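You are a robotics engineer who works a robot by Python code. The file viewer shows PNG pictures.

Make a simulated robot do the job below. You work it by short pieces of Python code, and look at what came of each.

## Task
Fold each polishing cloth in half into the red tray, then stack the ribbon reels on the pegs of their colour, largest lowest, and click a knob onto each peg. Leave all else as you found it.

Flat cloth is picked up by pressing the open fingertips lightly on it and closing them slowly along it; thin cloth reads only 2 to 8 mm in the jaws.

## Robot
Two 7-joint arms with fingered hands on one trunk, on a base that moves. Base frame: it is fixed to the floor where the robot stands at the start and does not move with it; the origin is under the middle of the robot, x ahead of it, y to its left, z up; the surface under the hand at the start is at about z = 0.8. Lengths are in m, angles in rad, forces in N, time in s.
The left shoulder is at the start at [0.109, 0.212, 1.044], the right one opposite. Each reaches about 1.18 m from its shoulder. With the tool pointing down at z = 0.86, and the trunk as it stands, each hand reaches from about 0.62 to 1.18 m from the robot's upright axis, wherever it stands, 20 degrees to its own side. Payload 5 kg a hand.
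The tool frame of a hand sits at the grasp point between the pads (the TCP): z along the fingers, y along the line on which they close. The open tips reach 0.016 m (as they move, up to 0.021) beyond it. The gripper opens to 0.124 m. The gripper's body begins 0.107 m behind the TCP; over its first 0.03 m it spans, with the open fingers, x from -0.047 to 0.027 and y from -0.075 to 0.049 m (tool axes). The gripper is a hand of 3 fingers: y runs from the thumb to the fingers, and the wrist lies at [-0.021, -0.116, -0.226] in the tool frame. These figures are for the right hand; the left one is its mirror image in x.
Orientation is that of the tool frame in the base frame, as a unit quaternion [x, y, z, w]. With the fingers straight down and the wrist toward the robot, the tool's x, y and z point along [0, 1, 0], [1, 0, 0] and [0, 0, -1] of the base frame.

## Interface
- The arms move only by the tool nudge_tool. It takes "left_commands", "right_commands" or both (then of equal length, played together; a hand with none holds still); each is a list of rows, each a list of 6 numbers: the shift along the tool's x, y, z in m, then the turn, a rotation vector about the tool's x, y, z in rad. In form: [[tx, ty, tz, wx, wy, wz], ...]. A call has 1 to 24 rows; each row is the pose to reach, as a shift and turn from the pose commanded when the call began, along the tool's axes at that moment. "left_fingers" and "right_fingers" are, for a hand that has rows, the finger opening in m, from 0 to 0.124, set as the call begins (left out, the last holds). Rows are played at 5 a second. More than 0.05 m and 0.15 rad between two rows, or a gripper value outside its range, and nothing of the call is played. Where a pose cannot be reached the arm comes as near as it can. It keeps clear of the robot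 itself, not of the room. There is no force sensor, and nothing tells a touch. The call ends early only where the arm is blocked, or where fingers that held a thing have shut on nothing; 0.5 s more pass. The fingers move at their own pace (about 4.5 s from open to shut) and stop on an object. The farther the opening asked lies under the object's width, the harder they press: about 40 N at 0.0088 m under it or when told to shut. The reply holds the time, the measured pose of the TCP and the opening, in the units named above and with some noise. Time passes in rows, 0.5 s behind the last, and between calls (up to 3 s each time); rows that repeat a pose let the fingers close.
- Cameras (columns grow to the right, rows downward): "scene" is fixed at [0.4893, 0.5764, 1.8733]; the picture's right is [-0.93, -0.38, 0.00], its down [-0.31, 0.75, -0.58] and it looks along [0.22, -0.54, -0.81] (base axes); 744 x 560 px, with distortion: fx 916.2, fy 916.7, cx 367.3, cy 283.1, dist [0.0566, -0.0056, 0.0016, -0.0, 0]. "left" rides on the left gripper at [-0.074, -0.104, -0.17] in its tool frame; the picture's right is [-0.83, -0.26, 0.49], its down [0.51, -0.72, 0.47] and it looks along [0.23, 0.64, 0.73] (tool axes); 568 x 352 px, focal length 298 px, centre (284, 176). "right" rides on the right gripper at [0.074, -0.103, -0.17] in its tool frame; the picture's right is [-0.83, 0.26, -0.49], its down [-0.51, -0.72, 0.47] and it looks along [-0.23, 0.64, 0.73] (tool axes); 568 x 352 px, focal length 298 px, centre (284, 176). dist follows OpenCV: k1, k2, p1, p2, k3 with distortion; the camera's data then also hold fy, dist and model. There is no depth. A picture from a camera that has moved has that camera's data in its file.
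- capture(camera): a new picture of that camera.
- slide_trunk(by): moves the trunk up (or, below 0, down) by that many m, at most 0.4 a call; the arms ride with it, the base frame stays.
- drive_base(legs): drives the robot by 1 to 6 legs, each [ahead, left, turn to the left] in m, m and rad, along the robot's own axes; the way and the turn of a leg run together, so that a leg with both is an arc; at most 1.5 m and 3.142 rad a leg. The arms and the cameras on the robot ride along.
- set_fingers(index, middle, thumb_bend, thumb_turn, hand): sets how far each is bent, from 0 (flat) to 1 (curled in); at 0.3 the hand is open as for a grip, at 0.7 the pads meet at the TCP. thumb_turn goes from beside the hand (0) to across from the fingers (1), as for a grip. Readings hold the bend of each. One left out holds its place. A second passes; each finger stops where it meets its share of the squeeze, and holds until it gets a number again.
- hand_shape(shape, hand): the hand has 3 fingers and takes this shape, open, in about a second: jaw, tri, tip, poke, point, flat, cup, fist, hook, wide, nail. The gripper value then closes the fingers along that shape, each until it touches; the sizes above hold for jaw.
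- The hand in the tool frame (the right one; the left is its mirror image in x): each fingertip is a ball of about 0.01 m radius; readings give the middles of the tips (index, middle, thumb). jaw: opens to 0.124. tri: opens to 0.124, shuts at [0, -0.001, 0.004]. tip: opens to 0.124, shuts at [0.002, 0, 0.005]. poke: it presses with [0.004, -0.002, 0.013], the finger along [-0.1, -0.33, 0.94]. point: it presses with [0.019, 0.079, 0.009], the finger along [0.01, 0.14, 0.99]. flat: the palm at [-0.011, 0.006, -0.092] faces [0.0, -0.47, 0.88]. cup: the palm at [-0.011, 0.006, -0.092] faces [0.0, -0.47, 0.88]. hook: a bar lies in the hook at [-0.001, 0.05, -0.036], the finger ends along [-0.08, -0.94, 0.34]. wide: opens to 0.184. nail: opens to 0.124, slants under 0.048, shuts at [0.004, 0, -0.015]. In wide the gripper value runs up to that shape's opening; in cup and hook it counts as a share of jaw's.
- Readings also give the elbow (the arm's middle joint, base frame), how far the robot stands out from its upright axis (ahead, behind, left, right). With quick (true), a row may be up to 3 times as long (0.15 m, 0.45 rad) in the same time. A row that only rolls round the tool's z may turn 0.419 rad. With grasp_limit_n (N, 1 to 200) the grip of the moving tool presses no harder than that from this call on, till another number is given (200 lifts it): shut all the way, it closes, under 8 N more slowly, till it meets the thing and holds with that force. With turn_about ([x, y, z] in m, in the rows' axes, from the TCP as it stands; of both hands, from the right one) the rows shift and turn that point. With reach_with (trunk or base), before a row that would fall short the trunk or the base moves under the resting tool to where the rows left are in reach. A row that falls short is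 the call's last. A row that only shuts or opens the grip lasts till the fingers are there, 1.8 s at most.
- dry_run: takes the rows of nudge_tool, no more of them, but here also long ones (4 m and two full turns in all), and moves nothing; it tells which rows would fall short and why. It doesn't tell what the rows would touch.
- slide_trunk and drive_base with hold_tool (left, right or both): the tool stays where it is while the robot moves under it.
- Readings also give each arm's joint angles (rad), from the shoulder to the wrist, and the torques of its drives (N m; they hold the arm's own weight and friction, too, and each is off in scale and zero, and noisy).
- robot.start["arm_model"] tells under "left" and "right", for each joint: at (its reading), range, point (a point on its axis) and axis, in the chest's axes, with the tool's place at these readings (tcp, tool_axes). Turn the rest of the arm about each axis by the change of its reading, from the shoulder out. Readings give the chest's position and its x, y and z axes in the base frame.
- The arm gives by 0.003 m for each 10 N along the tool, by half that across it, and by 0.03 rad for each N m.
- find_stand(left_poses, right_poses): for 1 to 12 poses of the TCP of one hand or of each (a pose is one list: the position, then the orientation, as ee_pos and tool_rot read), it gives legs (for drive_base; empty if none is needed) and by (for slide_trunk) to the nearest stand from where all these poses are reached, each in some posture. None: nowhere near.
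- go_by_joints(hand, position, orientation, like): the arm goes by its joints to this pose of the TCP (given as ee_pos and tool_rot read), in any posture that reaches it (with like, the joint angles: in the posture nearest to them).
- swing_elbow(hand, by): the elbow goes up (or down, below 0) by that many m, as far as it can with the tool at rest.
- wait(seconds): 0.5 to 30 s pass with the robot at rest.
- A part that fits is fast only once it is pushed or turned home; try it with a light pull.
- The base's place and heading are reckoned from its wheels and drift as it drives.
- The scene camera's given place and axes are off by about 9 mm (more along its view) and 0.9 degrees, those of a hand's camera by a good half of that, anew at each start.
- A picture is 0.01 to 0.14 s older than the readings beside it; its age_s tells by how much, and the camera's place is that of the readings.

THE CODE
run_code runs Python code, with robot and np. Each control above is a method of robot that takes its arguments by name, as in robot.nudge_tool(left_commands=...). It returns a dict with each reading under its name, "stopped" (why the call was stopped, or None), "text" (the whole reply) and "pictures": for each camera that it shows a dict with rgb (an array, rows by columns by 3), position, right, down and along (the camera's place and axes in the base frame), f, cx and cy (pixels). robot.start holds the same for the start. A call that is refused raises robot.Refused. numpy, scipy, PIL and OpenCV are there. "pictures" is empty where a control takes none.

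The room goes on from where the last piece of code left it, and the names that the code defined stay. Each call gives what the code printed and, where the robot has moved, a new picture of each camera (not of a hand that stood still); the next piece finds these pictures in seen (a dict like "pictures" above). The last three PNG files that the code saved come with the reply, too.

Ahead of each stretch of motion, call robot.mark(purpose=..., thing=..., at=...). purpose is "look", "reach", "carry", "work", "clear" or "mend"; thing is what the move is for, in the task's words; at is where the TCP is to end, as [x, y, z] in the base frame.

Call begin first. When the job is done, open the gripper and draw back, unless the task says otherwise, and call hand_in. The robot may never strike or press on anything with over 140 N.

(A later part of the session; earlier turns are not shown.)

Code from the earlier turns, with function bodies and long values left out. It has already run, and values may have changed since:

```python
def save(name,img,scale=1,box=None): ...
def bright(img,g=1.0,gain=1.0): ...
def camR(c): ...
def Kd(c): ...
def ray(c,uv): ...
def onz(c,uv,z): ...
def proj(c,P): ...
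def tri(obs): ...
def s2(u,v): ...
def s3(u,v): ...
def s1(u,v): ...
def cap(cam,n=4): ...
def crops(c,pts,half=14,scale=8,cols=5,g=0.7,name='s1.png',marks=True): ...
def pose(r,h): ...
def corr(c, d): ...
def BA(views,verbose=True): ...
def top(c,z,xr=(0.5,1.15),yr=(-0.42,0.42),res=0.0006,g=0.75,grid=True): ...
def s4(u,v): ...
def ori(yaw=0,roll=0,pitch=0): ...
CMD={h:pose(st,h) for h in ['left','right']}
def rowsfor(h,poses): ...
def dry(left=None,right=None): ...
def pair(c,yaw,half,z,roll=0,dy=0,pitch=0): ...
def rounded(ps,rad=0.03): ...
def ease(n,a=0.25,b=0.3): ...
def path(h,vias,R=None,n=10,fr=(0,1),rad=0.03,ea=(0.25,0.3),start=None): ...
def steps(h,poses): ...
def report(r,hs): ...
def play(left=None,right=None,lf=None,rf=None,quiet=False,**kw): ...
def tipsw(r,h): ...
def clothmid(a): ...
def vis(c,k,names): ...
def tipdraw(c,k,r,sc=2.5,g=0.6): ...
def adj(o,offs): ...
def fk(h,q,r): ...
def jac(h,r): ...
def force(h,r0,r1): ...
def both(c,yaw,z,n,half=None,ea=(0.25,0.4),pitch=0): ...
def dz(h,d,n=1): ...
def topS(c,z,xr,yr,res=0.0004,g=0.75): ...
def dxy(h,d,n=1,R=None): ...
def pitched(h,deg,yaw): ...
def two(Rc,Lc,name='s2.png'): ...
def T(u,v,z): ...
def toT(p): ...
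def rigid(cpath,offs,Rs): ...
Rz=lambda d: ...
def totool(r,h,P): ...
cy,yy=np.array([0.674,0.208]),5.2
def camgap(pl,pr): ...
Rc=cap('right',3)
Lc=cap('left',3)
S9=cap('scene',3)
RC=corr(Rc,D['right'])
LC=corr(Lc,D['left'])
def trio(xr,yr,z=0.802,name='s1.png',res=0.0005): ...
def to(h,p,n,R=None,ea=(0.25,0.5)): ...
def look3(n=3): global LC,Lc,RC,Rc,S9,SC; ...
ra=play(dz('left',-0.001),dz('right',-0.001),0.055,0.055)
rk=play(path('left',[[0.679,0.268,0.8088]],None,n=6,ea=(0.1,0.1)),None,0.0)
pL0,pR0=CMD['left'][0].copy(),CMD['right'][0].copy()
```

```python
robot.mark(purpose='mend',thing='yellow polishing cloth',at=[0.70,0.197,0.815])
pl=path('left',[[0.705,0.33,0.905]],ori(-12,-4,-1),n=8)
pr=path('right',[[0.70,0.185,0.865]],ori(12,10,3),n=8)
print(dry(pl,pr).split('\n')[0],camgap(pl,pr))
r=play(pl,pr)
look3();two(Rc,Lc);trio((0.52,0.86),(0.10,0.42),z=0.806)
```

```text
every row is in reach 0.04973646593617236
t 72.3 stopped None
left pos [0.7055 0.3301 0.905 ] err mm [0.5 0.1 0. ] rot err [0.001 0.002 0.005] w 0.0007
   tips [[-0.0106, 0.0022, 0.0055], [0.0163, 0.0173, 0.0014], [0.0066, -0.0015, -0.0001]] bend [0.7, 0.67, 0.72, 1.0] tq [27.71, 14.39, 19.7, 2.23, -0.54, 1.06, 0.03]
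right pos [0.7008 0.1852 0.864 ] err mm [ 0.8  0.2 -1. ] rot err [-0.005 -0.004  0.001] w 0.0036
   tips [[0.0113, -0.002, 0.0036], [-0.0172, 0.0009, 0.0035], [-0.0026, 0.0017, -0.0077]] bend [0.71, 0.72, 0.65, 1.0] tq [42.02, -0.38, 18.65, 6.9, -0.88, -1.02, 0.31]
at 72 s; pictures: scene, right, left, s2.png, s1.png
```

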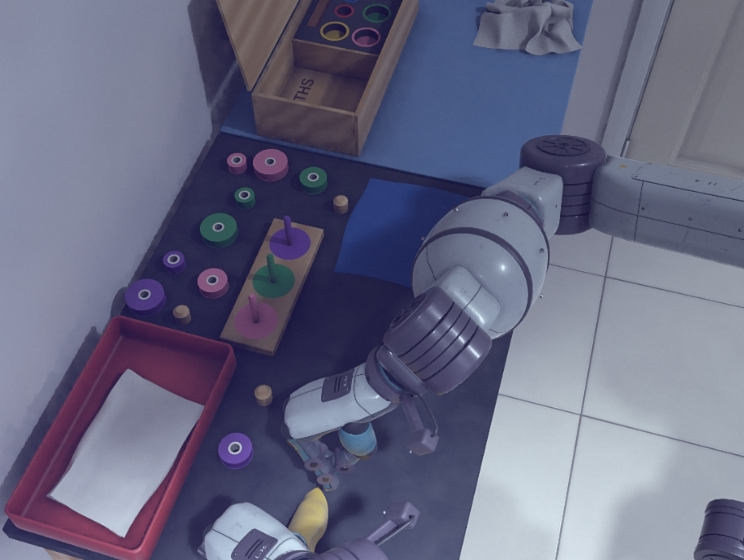

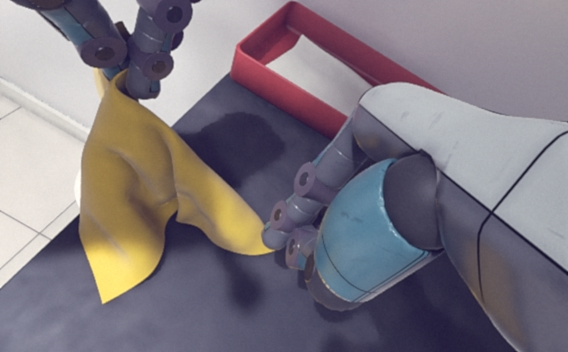

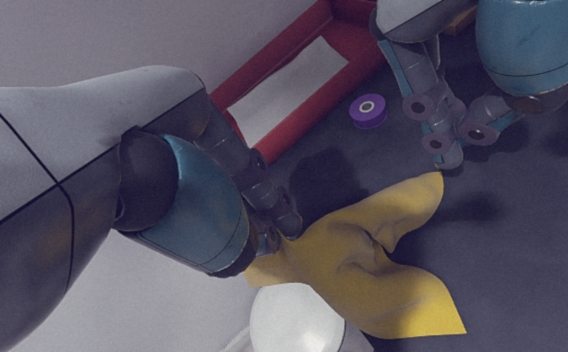

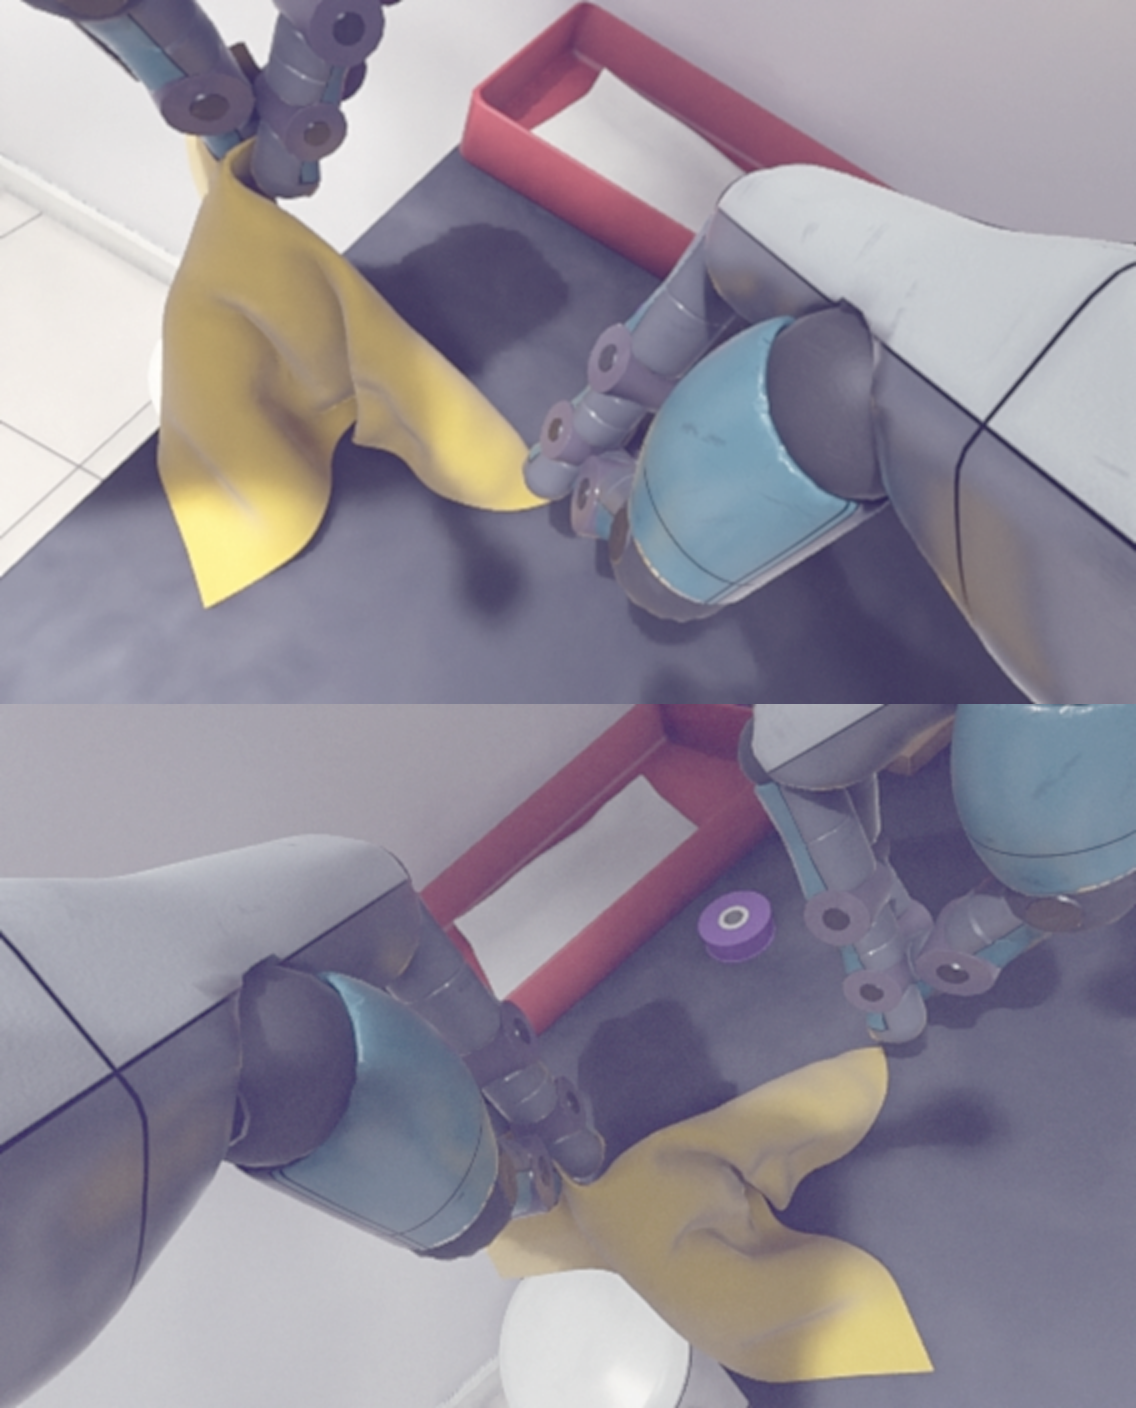

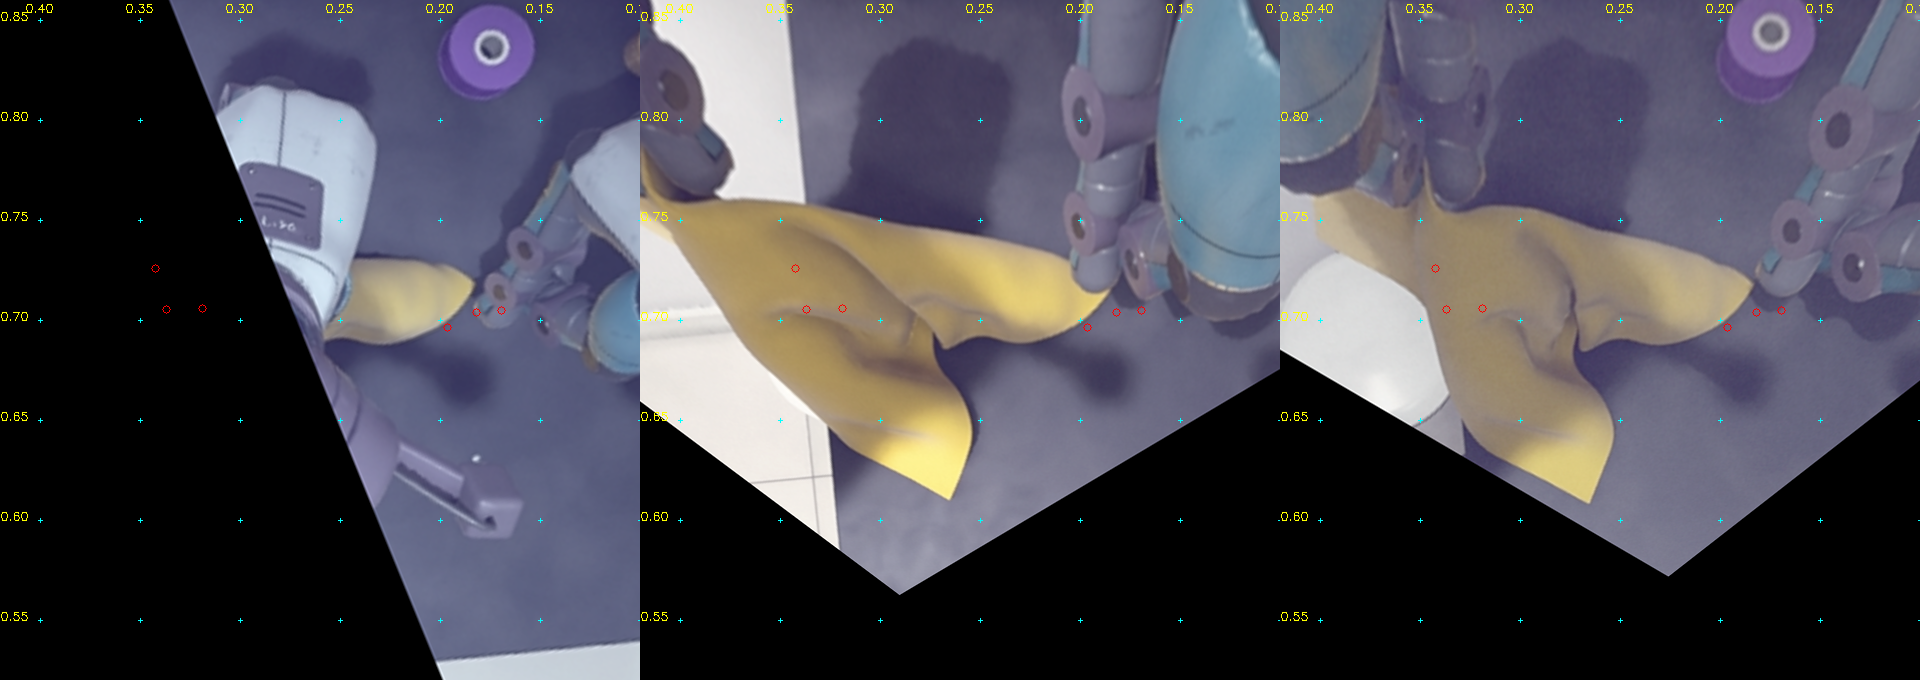

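```python
Rr_=CMD['right'][1]; mid=np.array(r['right_fingertips'][1])
p1=np.array([0.711,0.203,0.8065])-Rr_@mid
ra=play(None,path('right',[p1+[0,0,0.025],p1],None,n=6,rad=0.015,ea=(0.2,0.6)))
print(force('right',r,ra),tipsw(ra,'right'))
p2=np.array([0.795,0.232,0.8065])-Rr_@mid
pl=path('left',[[0.72,0.35,0.893]],None,n=12);pr=path('right',[p2],None,n=12)
print(camgap(pl,pr),dry(pl,pr).split('\n')[0])
rb=play(pl,pr)
print(force('right',r,rb),tipsw(rb,'right'))
look3();two(Rc,Lc);trio((0.52,0.86),(0.10,0.42),z=0.804)
```

```text
t 74.1 stopped None
right pos [0.7066 0.2192 0.8145] err mm [-0.3  0.4  1.5] rot err [ 0.001 -0.001 -0.001] w 0.0
   tips [[0.0082, -0.0039, 0.0019], [-0.0179, 0.0018, 0.0035], [-0.0038, 0.0046, -0.0063]] bend [0.72, 0.71, 0.68, 1.0] tq [39.91, -1.52, 16.65, 7.0, -0.82, -0.76, 0.34]
[ 0.1676 -1.1596  3.2677] [[0.701  0.2266 0.8143]
 [0.7117 0.2029 0.8079]
 [0.7124 0.2155 0.8198]]
0.09534326447208535 every row is in reach
t 76.8 stopped None
left pos [0.7198 0.3489 0.8933] err mm [-0.2 -1.1  0.3] rot err [0.003 0.001 0.005] w 0.0007
   tips [[-0.0106, 0.0022, 0.0055], [0.0163, 0.0173, 0.0014], [0.0066, -0.0015, -0.0001]] bend [0.7, 0.67, 0.72, 1.0] tq [28.26, 15.44, 20.66, 2.23, -0.38, 1.09, 0.05]
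right pos [0.7903 0.2473 0.814 ] err mm [-0.6 -0.5  1. ] rot err [-0.001  0.001 -0.   ] w 0.0
   tips [[0.0091, -0.0026, 0.0026], [-0.017, 0.0013, 0.0052], [-0.0029, 0.0058, -0.006]] bend [0.72, 0.71, 0.73, 1.0] tq [43.17, -1.38, 16.43, 7.34, -1.11, -1.2, 0.29]
[-0.6129 -1.2969  0.4605] [[0.7857 0.2559 0.8132]
 [0.7946 0.232  0.8059]
 [0.7971 0.2448 0.8191]]
at 77 s; pictures: scene, right, left, s2.png, s1.png
```

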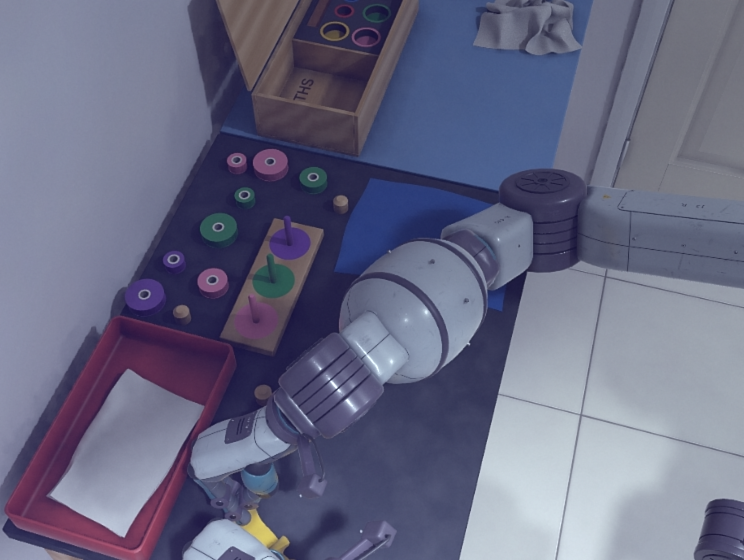

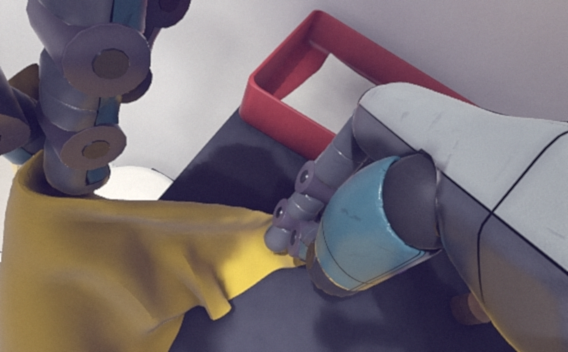

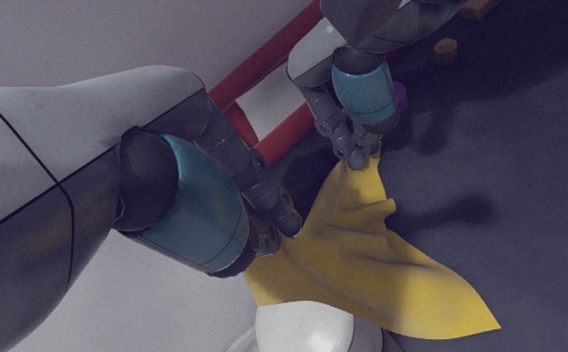

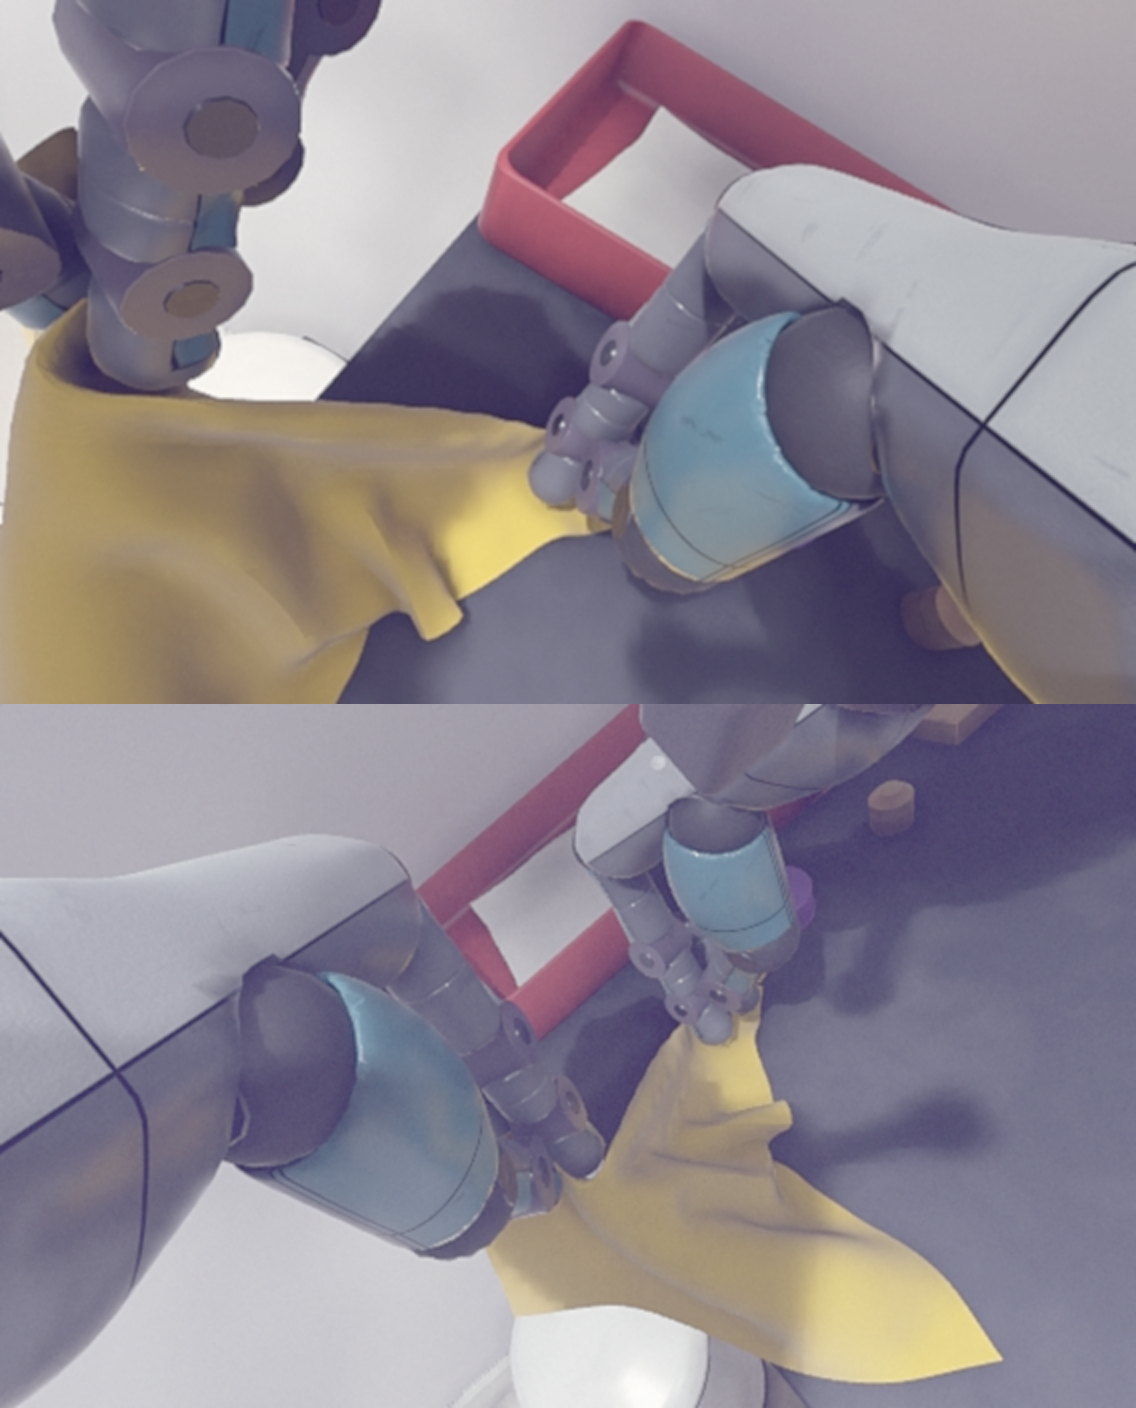

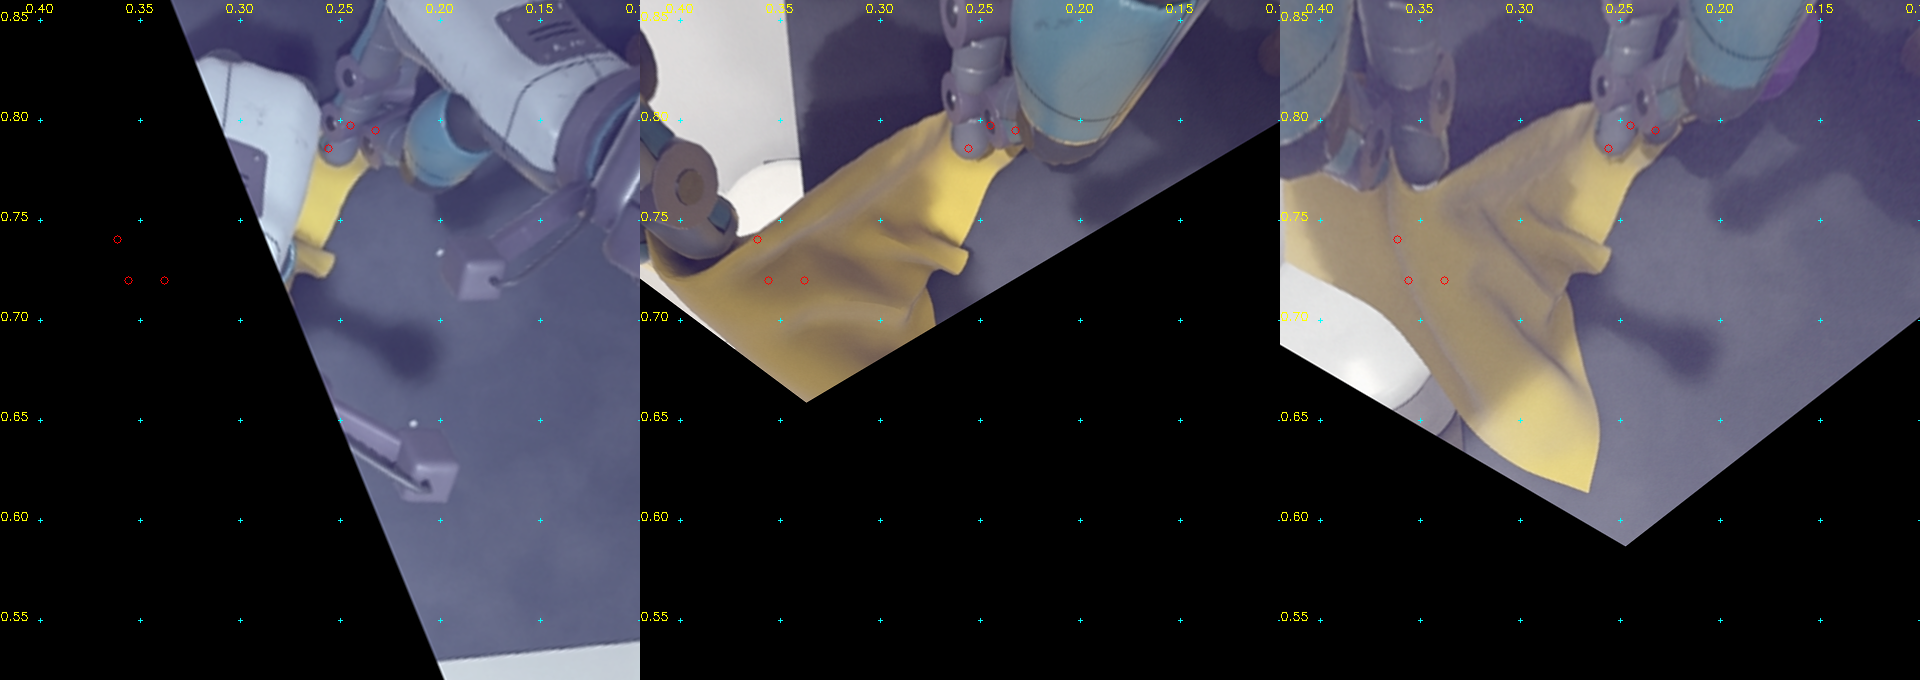

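```python
look3(6)
save('s1.png',bright(Rc['rgb'],0.9,1.15),6,(110,190,330,352))
save('s2.png',bright(Lc['rgb'],0.8,1.6),6,(290,130,520,345))
def epi(cA,uv,cB,zs=(0.803,0.81,0.82,0.83,0.84,0.85)):
    return [(z,proj(cB,onz(cA,uv,z)).round(1)) for z in zs]
for n,o in [('lobe far',[(RC,(231,309)),(LC,(393,199))]),('lobe near',[(RC,(213,320)),(LC,(396,209.5))]),('lobe base near',[(RC,(200,305)),(LC,(383,219))]),('root',[(RC,(185,313)),(LC,(386,228))])]:
    P,e=tri(o); print(n,P,np.round(e,4))
```

```text
lobe far [0.7331 0.2554 0.8054] [0.0003 0.0003]
lobe near [0.722  0.2609 0.808 ] [0.0004 0.0004]
lobe base near [0.7266 0.2731 0.7974] [0.0005 0.0005]
root [0.718  0.2772 0.798 ] [0.0001 0.0001]
at 77 s; pictures: s1.png, s2.png
```

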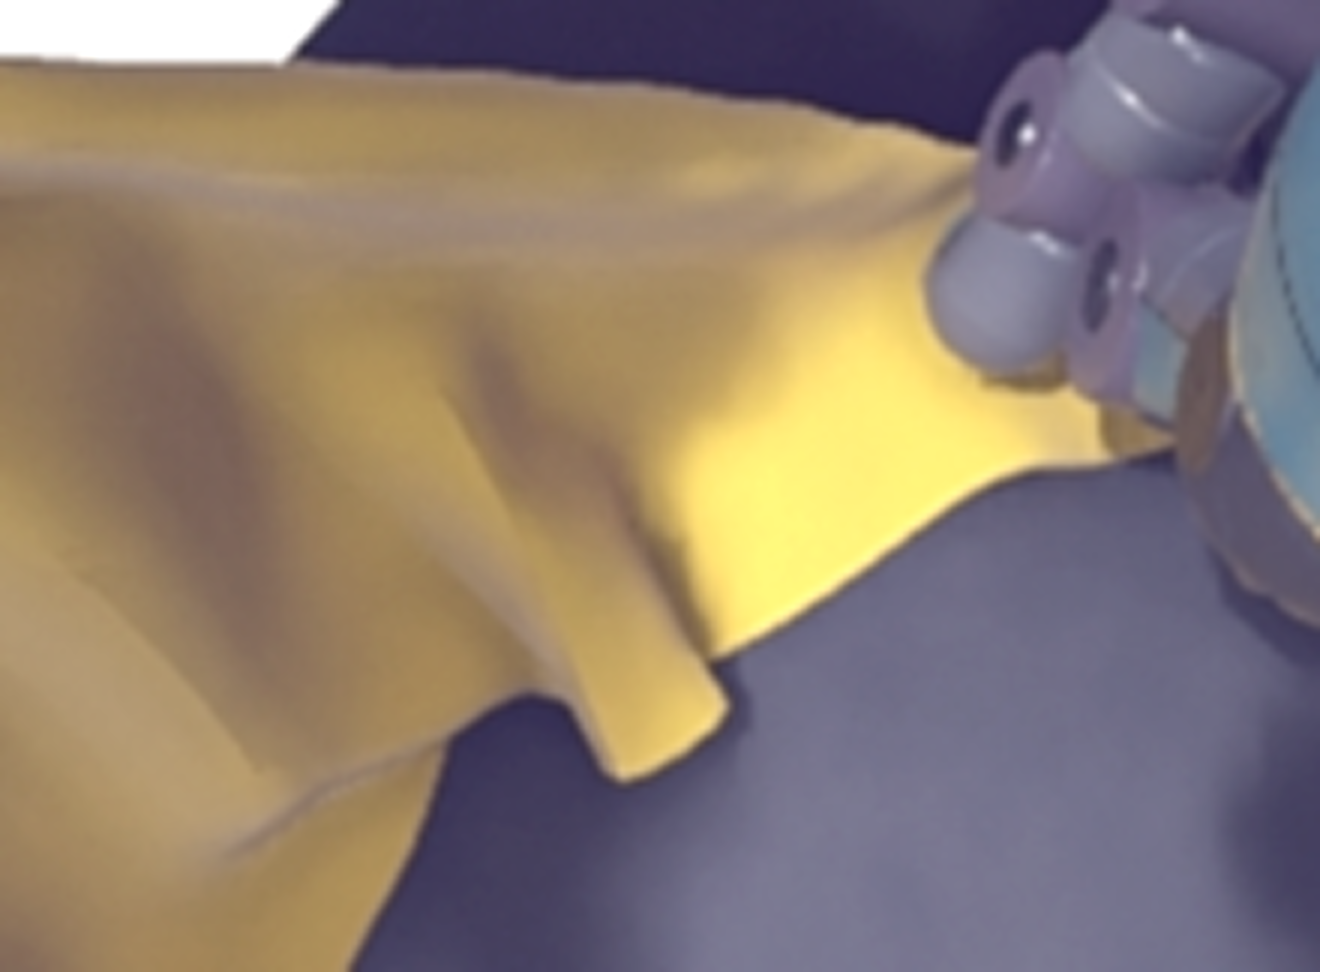

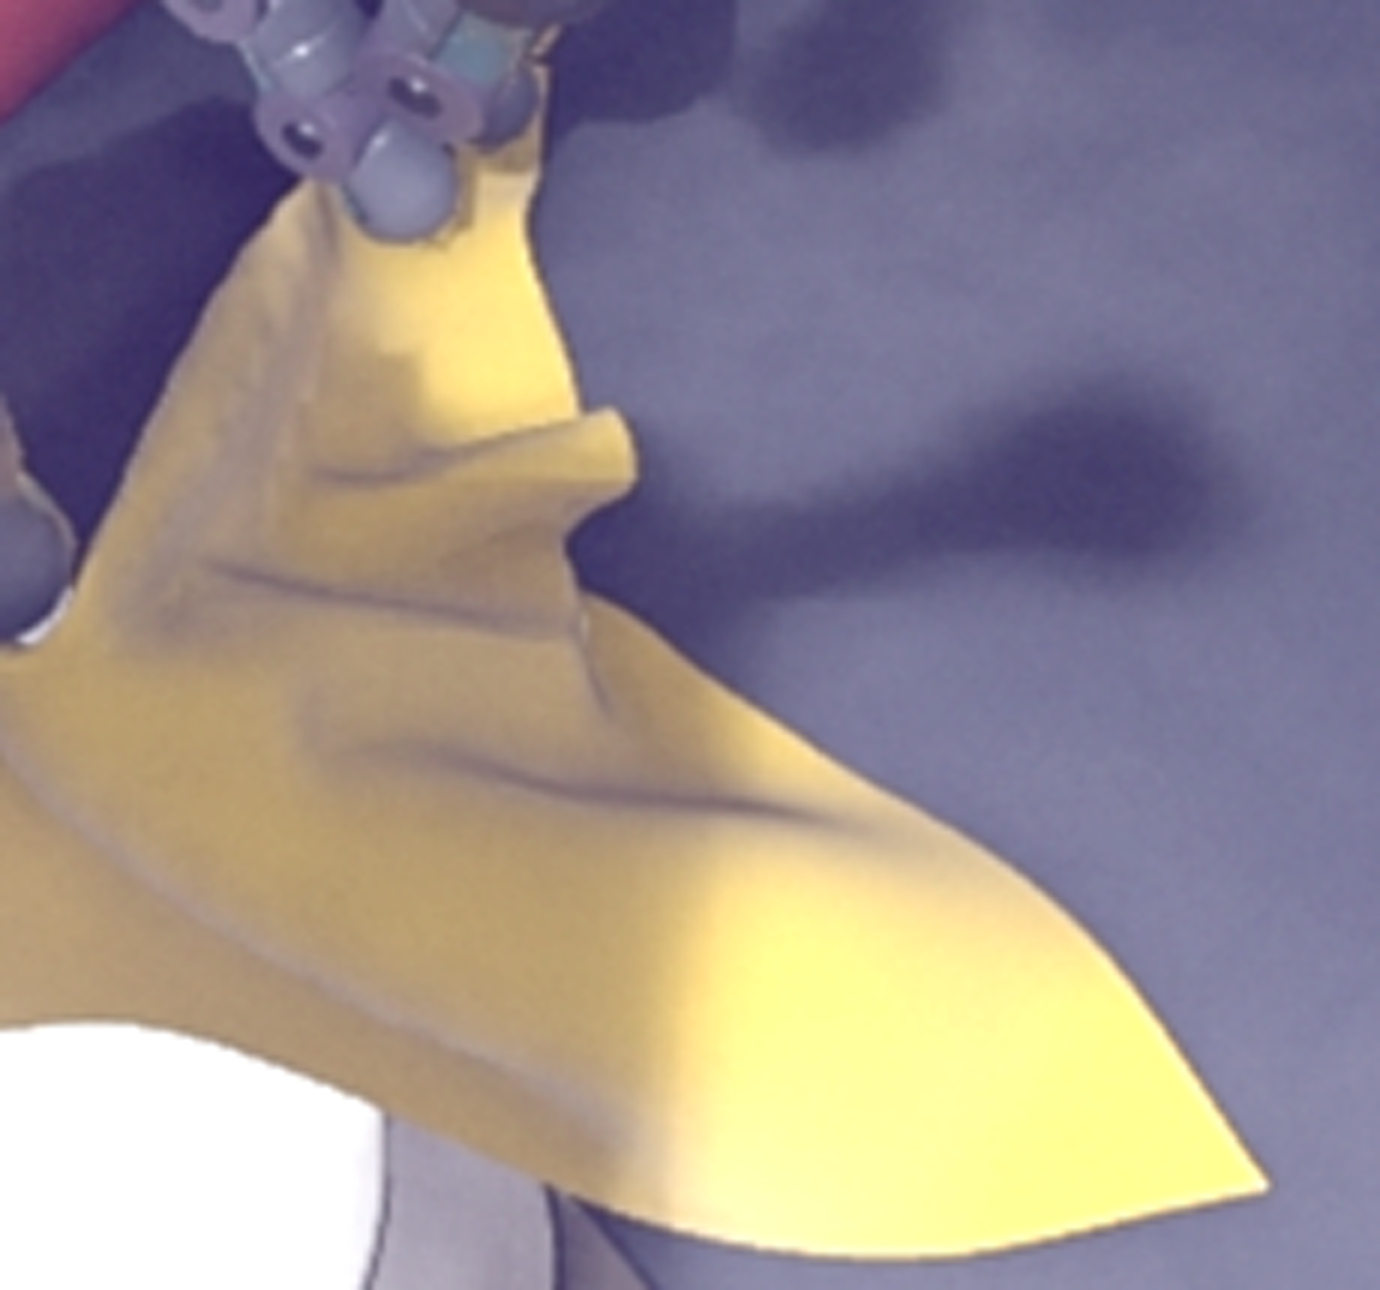

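```python
robot.mark(purpose='mend',thing='yellow polishing cloth',at=[0.72,0.286,0.813])
pR0=CMD['right'][0].copy()
pl=path('left',[[0.732,0.375,0.885]],ori(-24,-6,-1),n=10)
pr=path('right',[pR0+[0,-0.003,0.035],[0.722,0.278,0.85],[0.72,0.283,0.835]],ori(-6,6,-2),n=10,fr=(0.2,0.9),rad=0.02)
print(camgap(pl,pr),dry(pl,pr))
if 'every row' in dry(pl,pr):
    ra=play(pl,pr,None,0.034)
    look3();two(Rc,Lc);trio((0.56,0.86),(0.15,0.45),z=0.804)
```

```text
0.04581064758624043 every row is in reach
left fingertips at the last pose, as now bent (base frame): [[0.73, 0.364, 0.881], [0.754, 0.382, 0.881], [0.734, 0.382, 0.884]]
right fingertips at the last pose, as now bent (base frame): [[0.718, 0.293, 0.832], [0.721, 0.267, 0.828], [0.726, 0.279, 0.84]]
t 79.3 stopped None
left pos [0.7323 0.3754 0.8847] err mm [ 0.3  0.4 -0.3] rot err [ 0.005  0.003 -0.003] w 0.0007
   tips [[-0.0106, 0.0022, 0.0055], [0.0155, 0.0184, 0.0017], [0.0073, -0.0007, 0.0005]] bend [0.71, 0.67, 0.72, 1.0] tq [28.56, 16.84, 21.11, 3.1, 0.25, 1.21, -0.12]
right pos [0.7204 0.2835 0.8341] err mm [ 0.4  0.5 -0.9] rot err [0.003 0.002 0.002] w 0.034
   tips [[0.0096, 0.0274, 0.0045], [-0.0163, 0.0273, 0.0043], [-0.0001, -0.0274, 0.0035]] bend [0.59, 0.59, 0.59, 1.0] tq [41.92, 1.14, 20.22, 3.53, -1.25, -0.28, 0.27]
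at 79 s; pictures: scene, right, left, s2.png, s1.png
```

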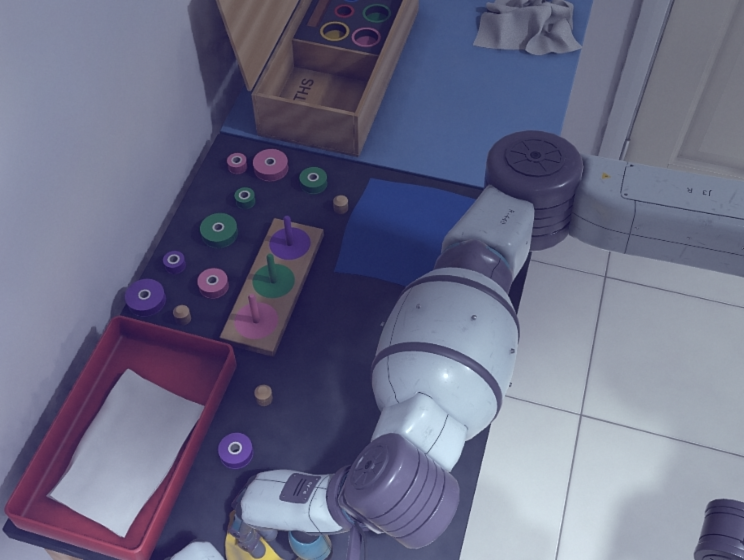

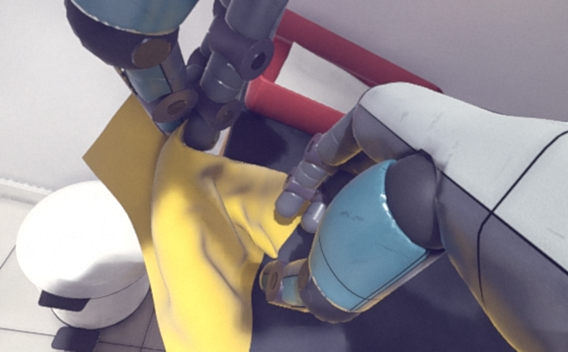

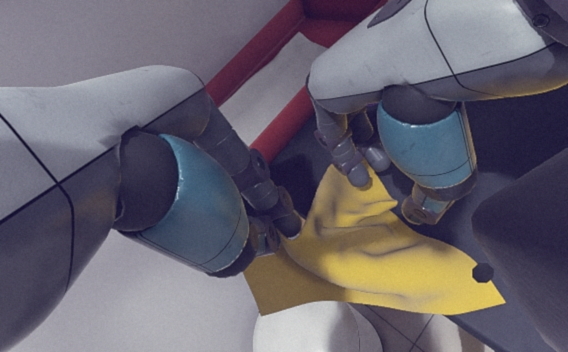

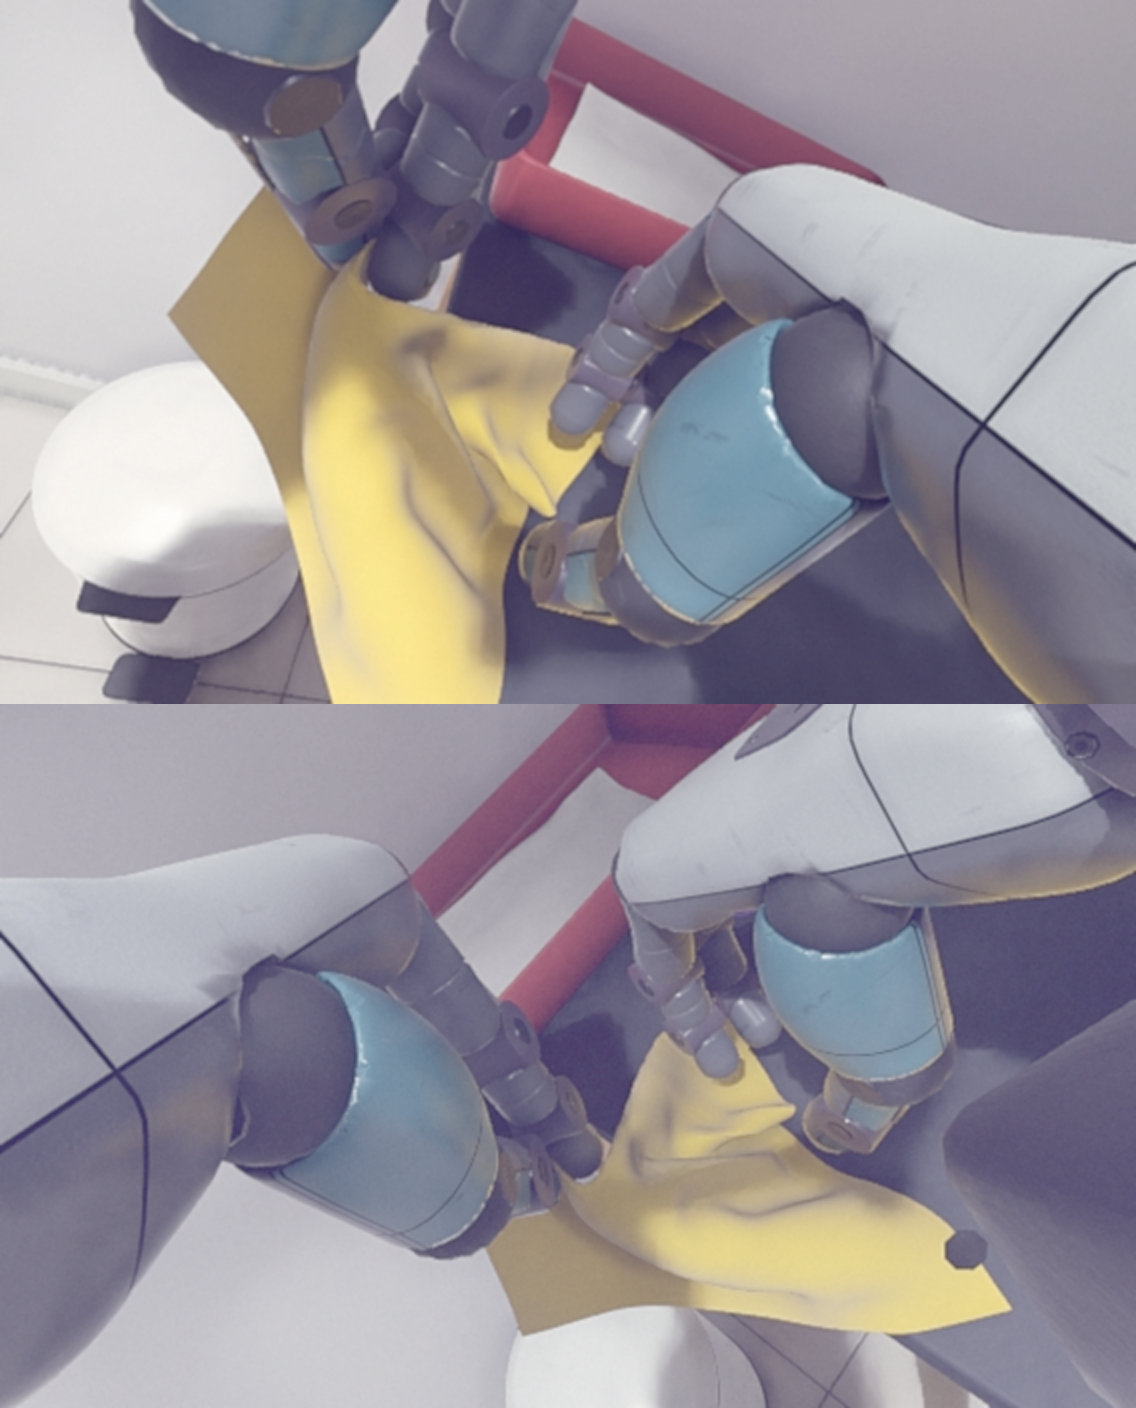

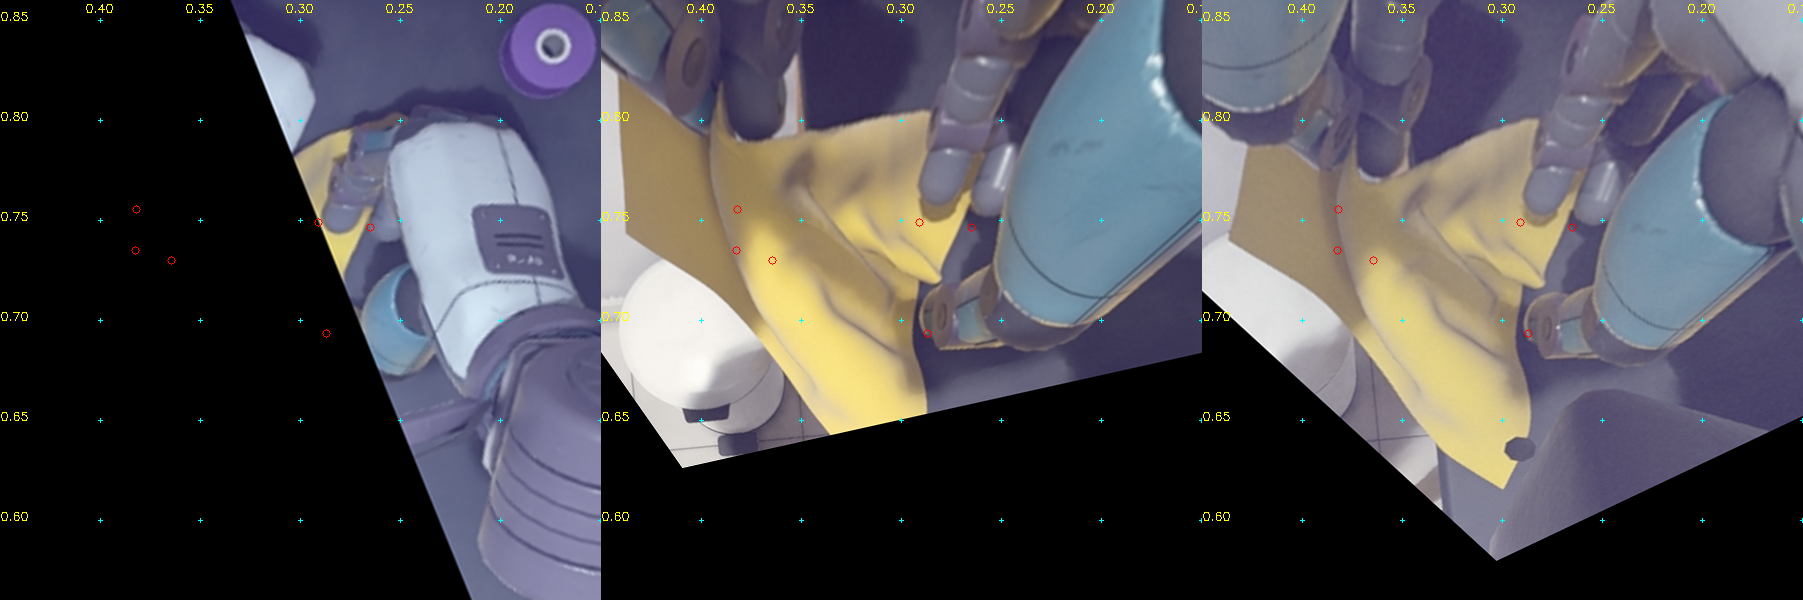

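```python
def spheres(h,p,R):
    s=1 if h=='right' else -1
    L=[((0.0765,-0.11,-0.177),0.018),((0.045,-0.108,-0.178),0.008),((-0.021,-0.116,-0.226),0.058),((-0.01,-0.075,-0.165),0.04),((-0.005,-0.03,-0.135),0.035),((-0.003,0.015,-0.105),0.032),((0.003,-0.055,-0.08),0.026),((0.012,0.03,-0.05),0.014),((0.009,0.015,0),0.012),((0,-0.03,-0.02),0.014)]
    return [(p+R@(np.array(c)*[s,1,1]),rad) for c,rad in L]
def clear(pl,pr):
    best=(9,)
    for k,(l,r_) in enumerate(zip(pl,pr)):
        for i,(a,ra_) in enumerate(spheres('left',*l)):
            for j,(b,rb_) in enumerate(spheres('right',*r_)):
                d=np.linalg.norm(a-b)-ra_-rb_
                if d<best[0]: best=(round(d,4),k,i,j)
    return best
print(clear([CMD['left']],[CMD['right']]))
for ly,lyaw,lz,ryaw,rroll in [(0.375,-24,0.885,-6,6),(0.378,-30,0.882,-12,6),(0.38,-34,0.88,-14,6),(0.38,-34,0.88,-10,7)]:
    l=[(np.array([0.735,ly,lz]),ori(lyaw,-8,-1))];r_=[(np.array([0.721,0.302,0.812]),ori(ryaw,rroll,-2))]
    print(ly,lyaw,ryaw,clear(l,r_),dry(l,r_))
```

```text
(np.float64(0.0185), 0, 0, 0)
0.375 -24 -6 (np.float64(0.0338), 0, 8, 7) every row is in reach
left fingertips at the last pose, as now bent (base frame): [[0.733, 0.364, 0.881], [0.758, 0.382, 0.881], [0.738, 0.382, 0.884]]
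right fingertips at the last pose, as now bent (base frame): [[0.749, 0.309, 0.808], [0.747, 0.284, 0.805], [0.694, 0.305, 0.807]]
0.378 -30 -12 (np.float64(0.0345), 0, 7, 5) every row is in reach
left fingertips at the last pose, as now bent (base frame): [[0.732, 0.368, 0.878], [0.759, 0.382, 0.878], [0.738, 0.385, 0.881]]
right fingertips at the last pose, as now bent (base frame): [[0.75, 0.306, 0.808], [0.745, 0.281, 0.805], [0.694, 0.308, 0.807]]
0.38 -34 -14 (np.float64(0.0345), 0, 7, 5) every row is in reach
left fingertips at the last pose, as now bent (base frame): [[0.731, 0.37, 0.876], [0.759, 0.383, 0.876], [0.739, 0.387, 0.879]]
right fingertips at the last pose, as now bent (base frame): [[0.75, 0.305, 0.808], [0.744, 0.28, 0.805], [0.694, 0.309, 0.807]]
0.38 -34 -10 (np.float64(0.0354), 0, 7, 5) every row is in reach
left fingertips at the last pose, as now bent (base frame): [[0.731, 0.37, 0.876], [0.759, 0.383, 0.876], [0.739, 0.387, 0.879]]
right fingertips at the last pose, as now bent (base frame): [[0.75, 0.307, 0.808], [0.745, 0.282, 0.805], [0.694, 0.307, 0.807]]
at 79 s; pictures: scene
```

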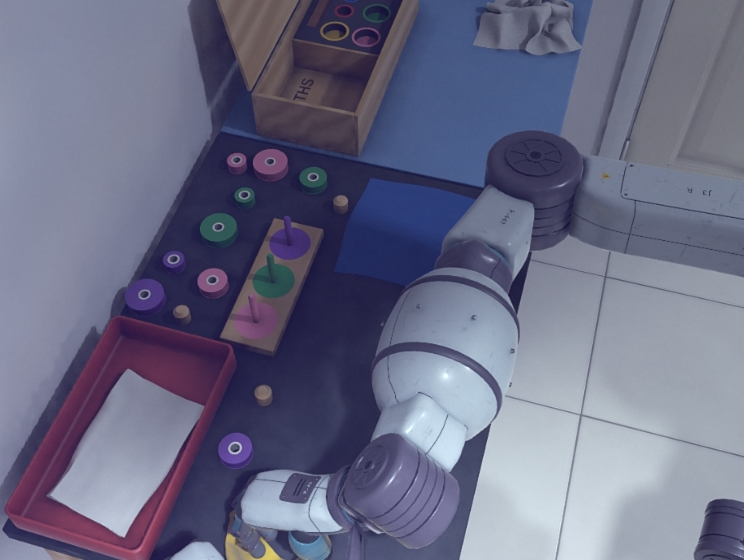

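```python
pr=path('right',[[0.718,0.298,0.838],[0.717,0.303,0.83],[0.717,0.303,0.8125]],ori(-11,5,-1.5),n=6,fr=(0,0.6),rad=0.008,ea=(0.2,0.5))
print(clear([CMD['left']]*6,pr))
rb=play(None,pr,None,0.029)
print(force('right',ra,rb),tipsw(rb,'right'))
look3();two(Rc,Lc);trio((0.56,0.86),(0.15,0.45),z=0.804)
```

```text
(np.float64(0.0095), 2, 0, 2)
t 80.7 stopped None
right pos [0.7169 0.3032 0.814 ] err mm [-0.1  0.2  1.5] rot err [ 0.002  0.002 -0.002] w 0.0284
   tips [[0.0091, 0.0233, 0.0052], [-0.0162, 0.0237, 0.0043], [-0.0006, -0.0252, 0.0036]] bend [0.61, 0.61, 0.61, 1.0] tq [39.11, 1.54, 17.3, 2.6, -0.73, -0.19, 0.31]
[-1.0751 -0.0627  5.4992] [[0.7417 0.308  0.8102]
 [0.7372 0.2831 0.8088]
 [0.6922 0.3078 0.8098]]
at 81 s; pictures: scene, right, s2.png, s1.png
```

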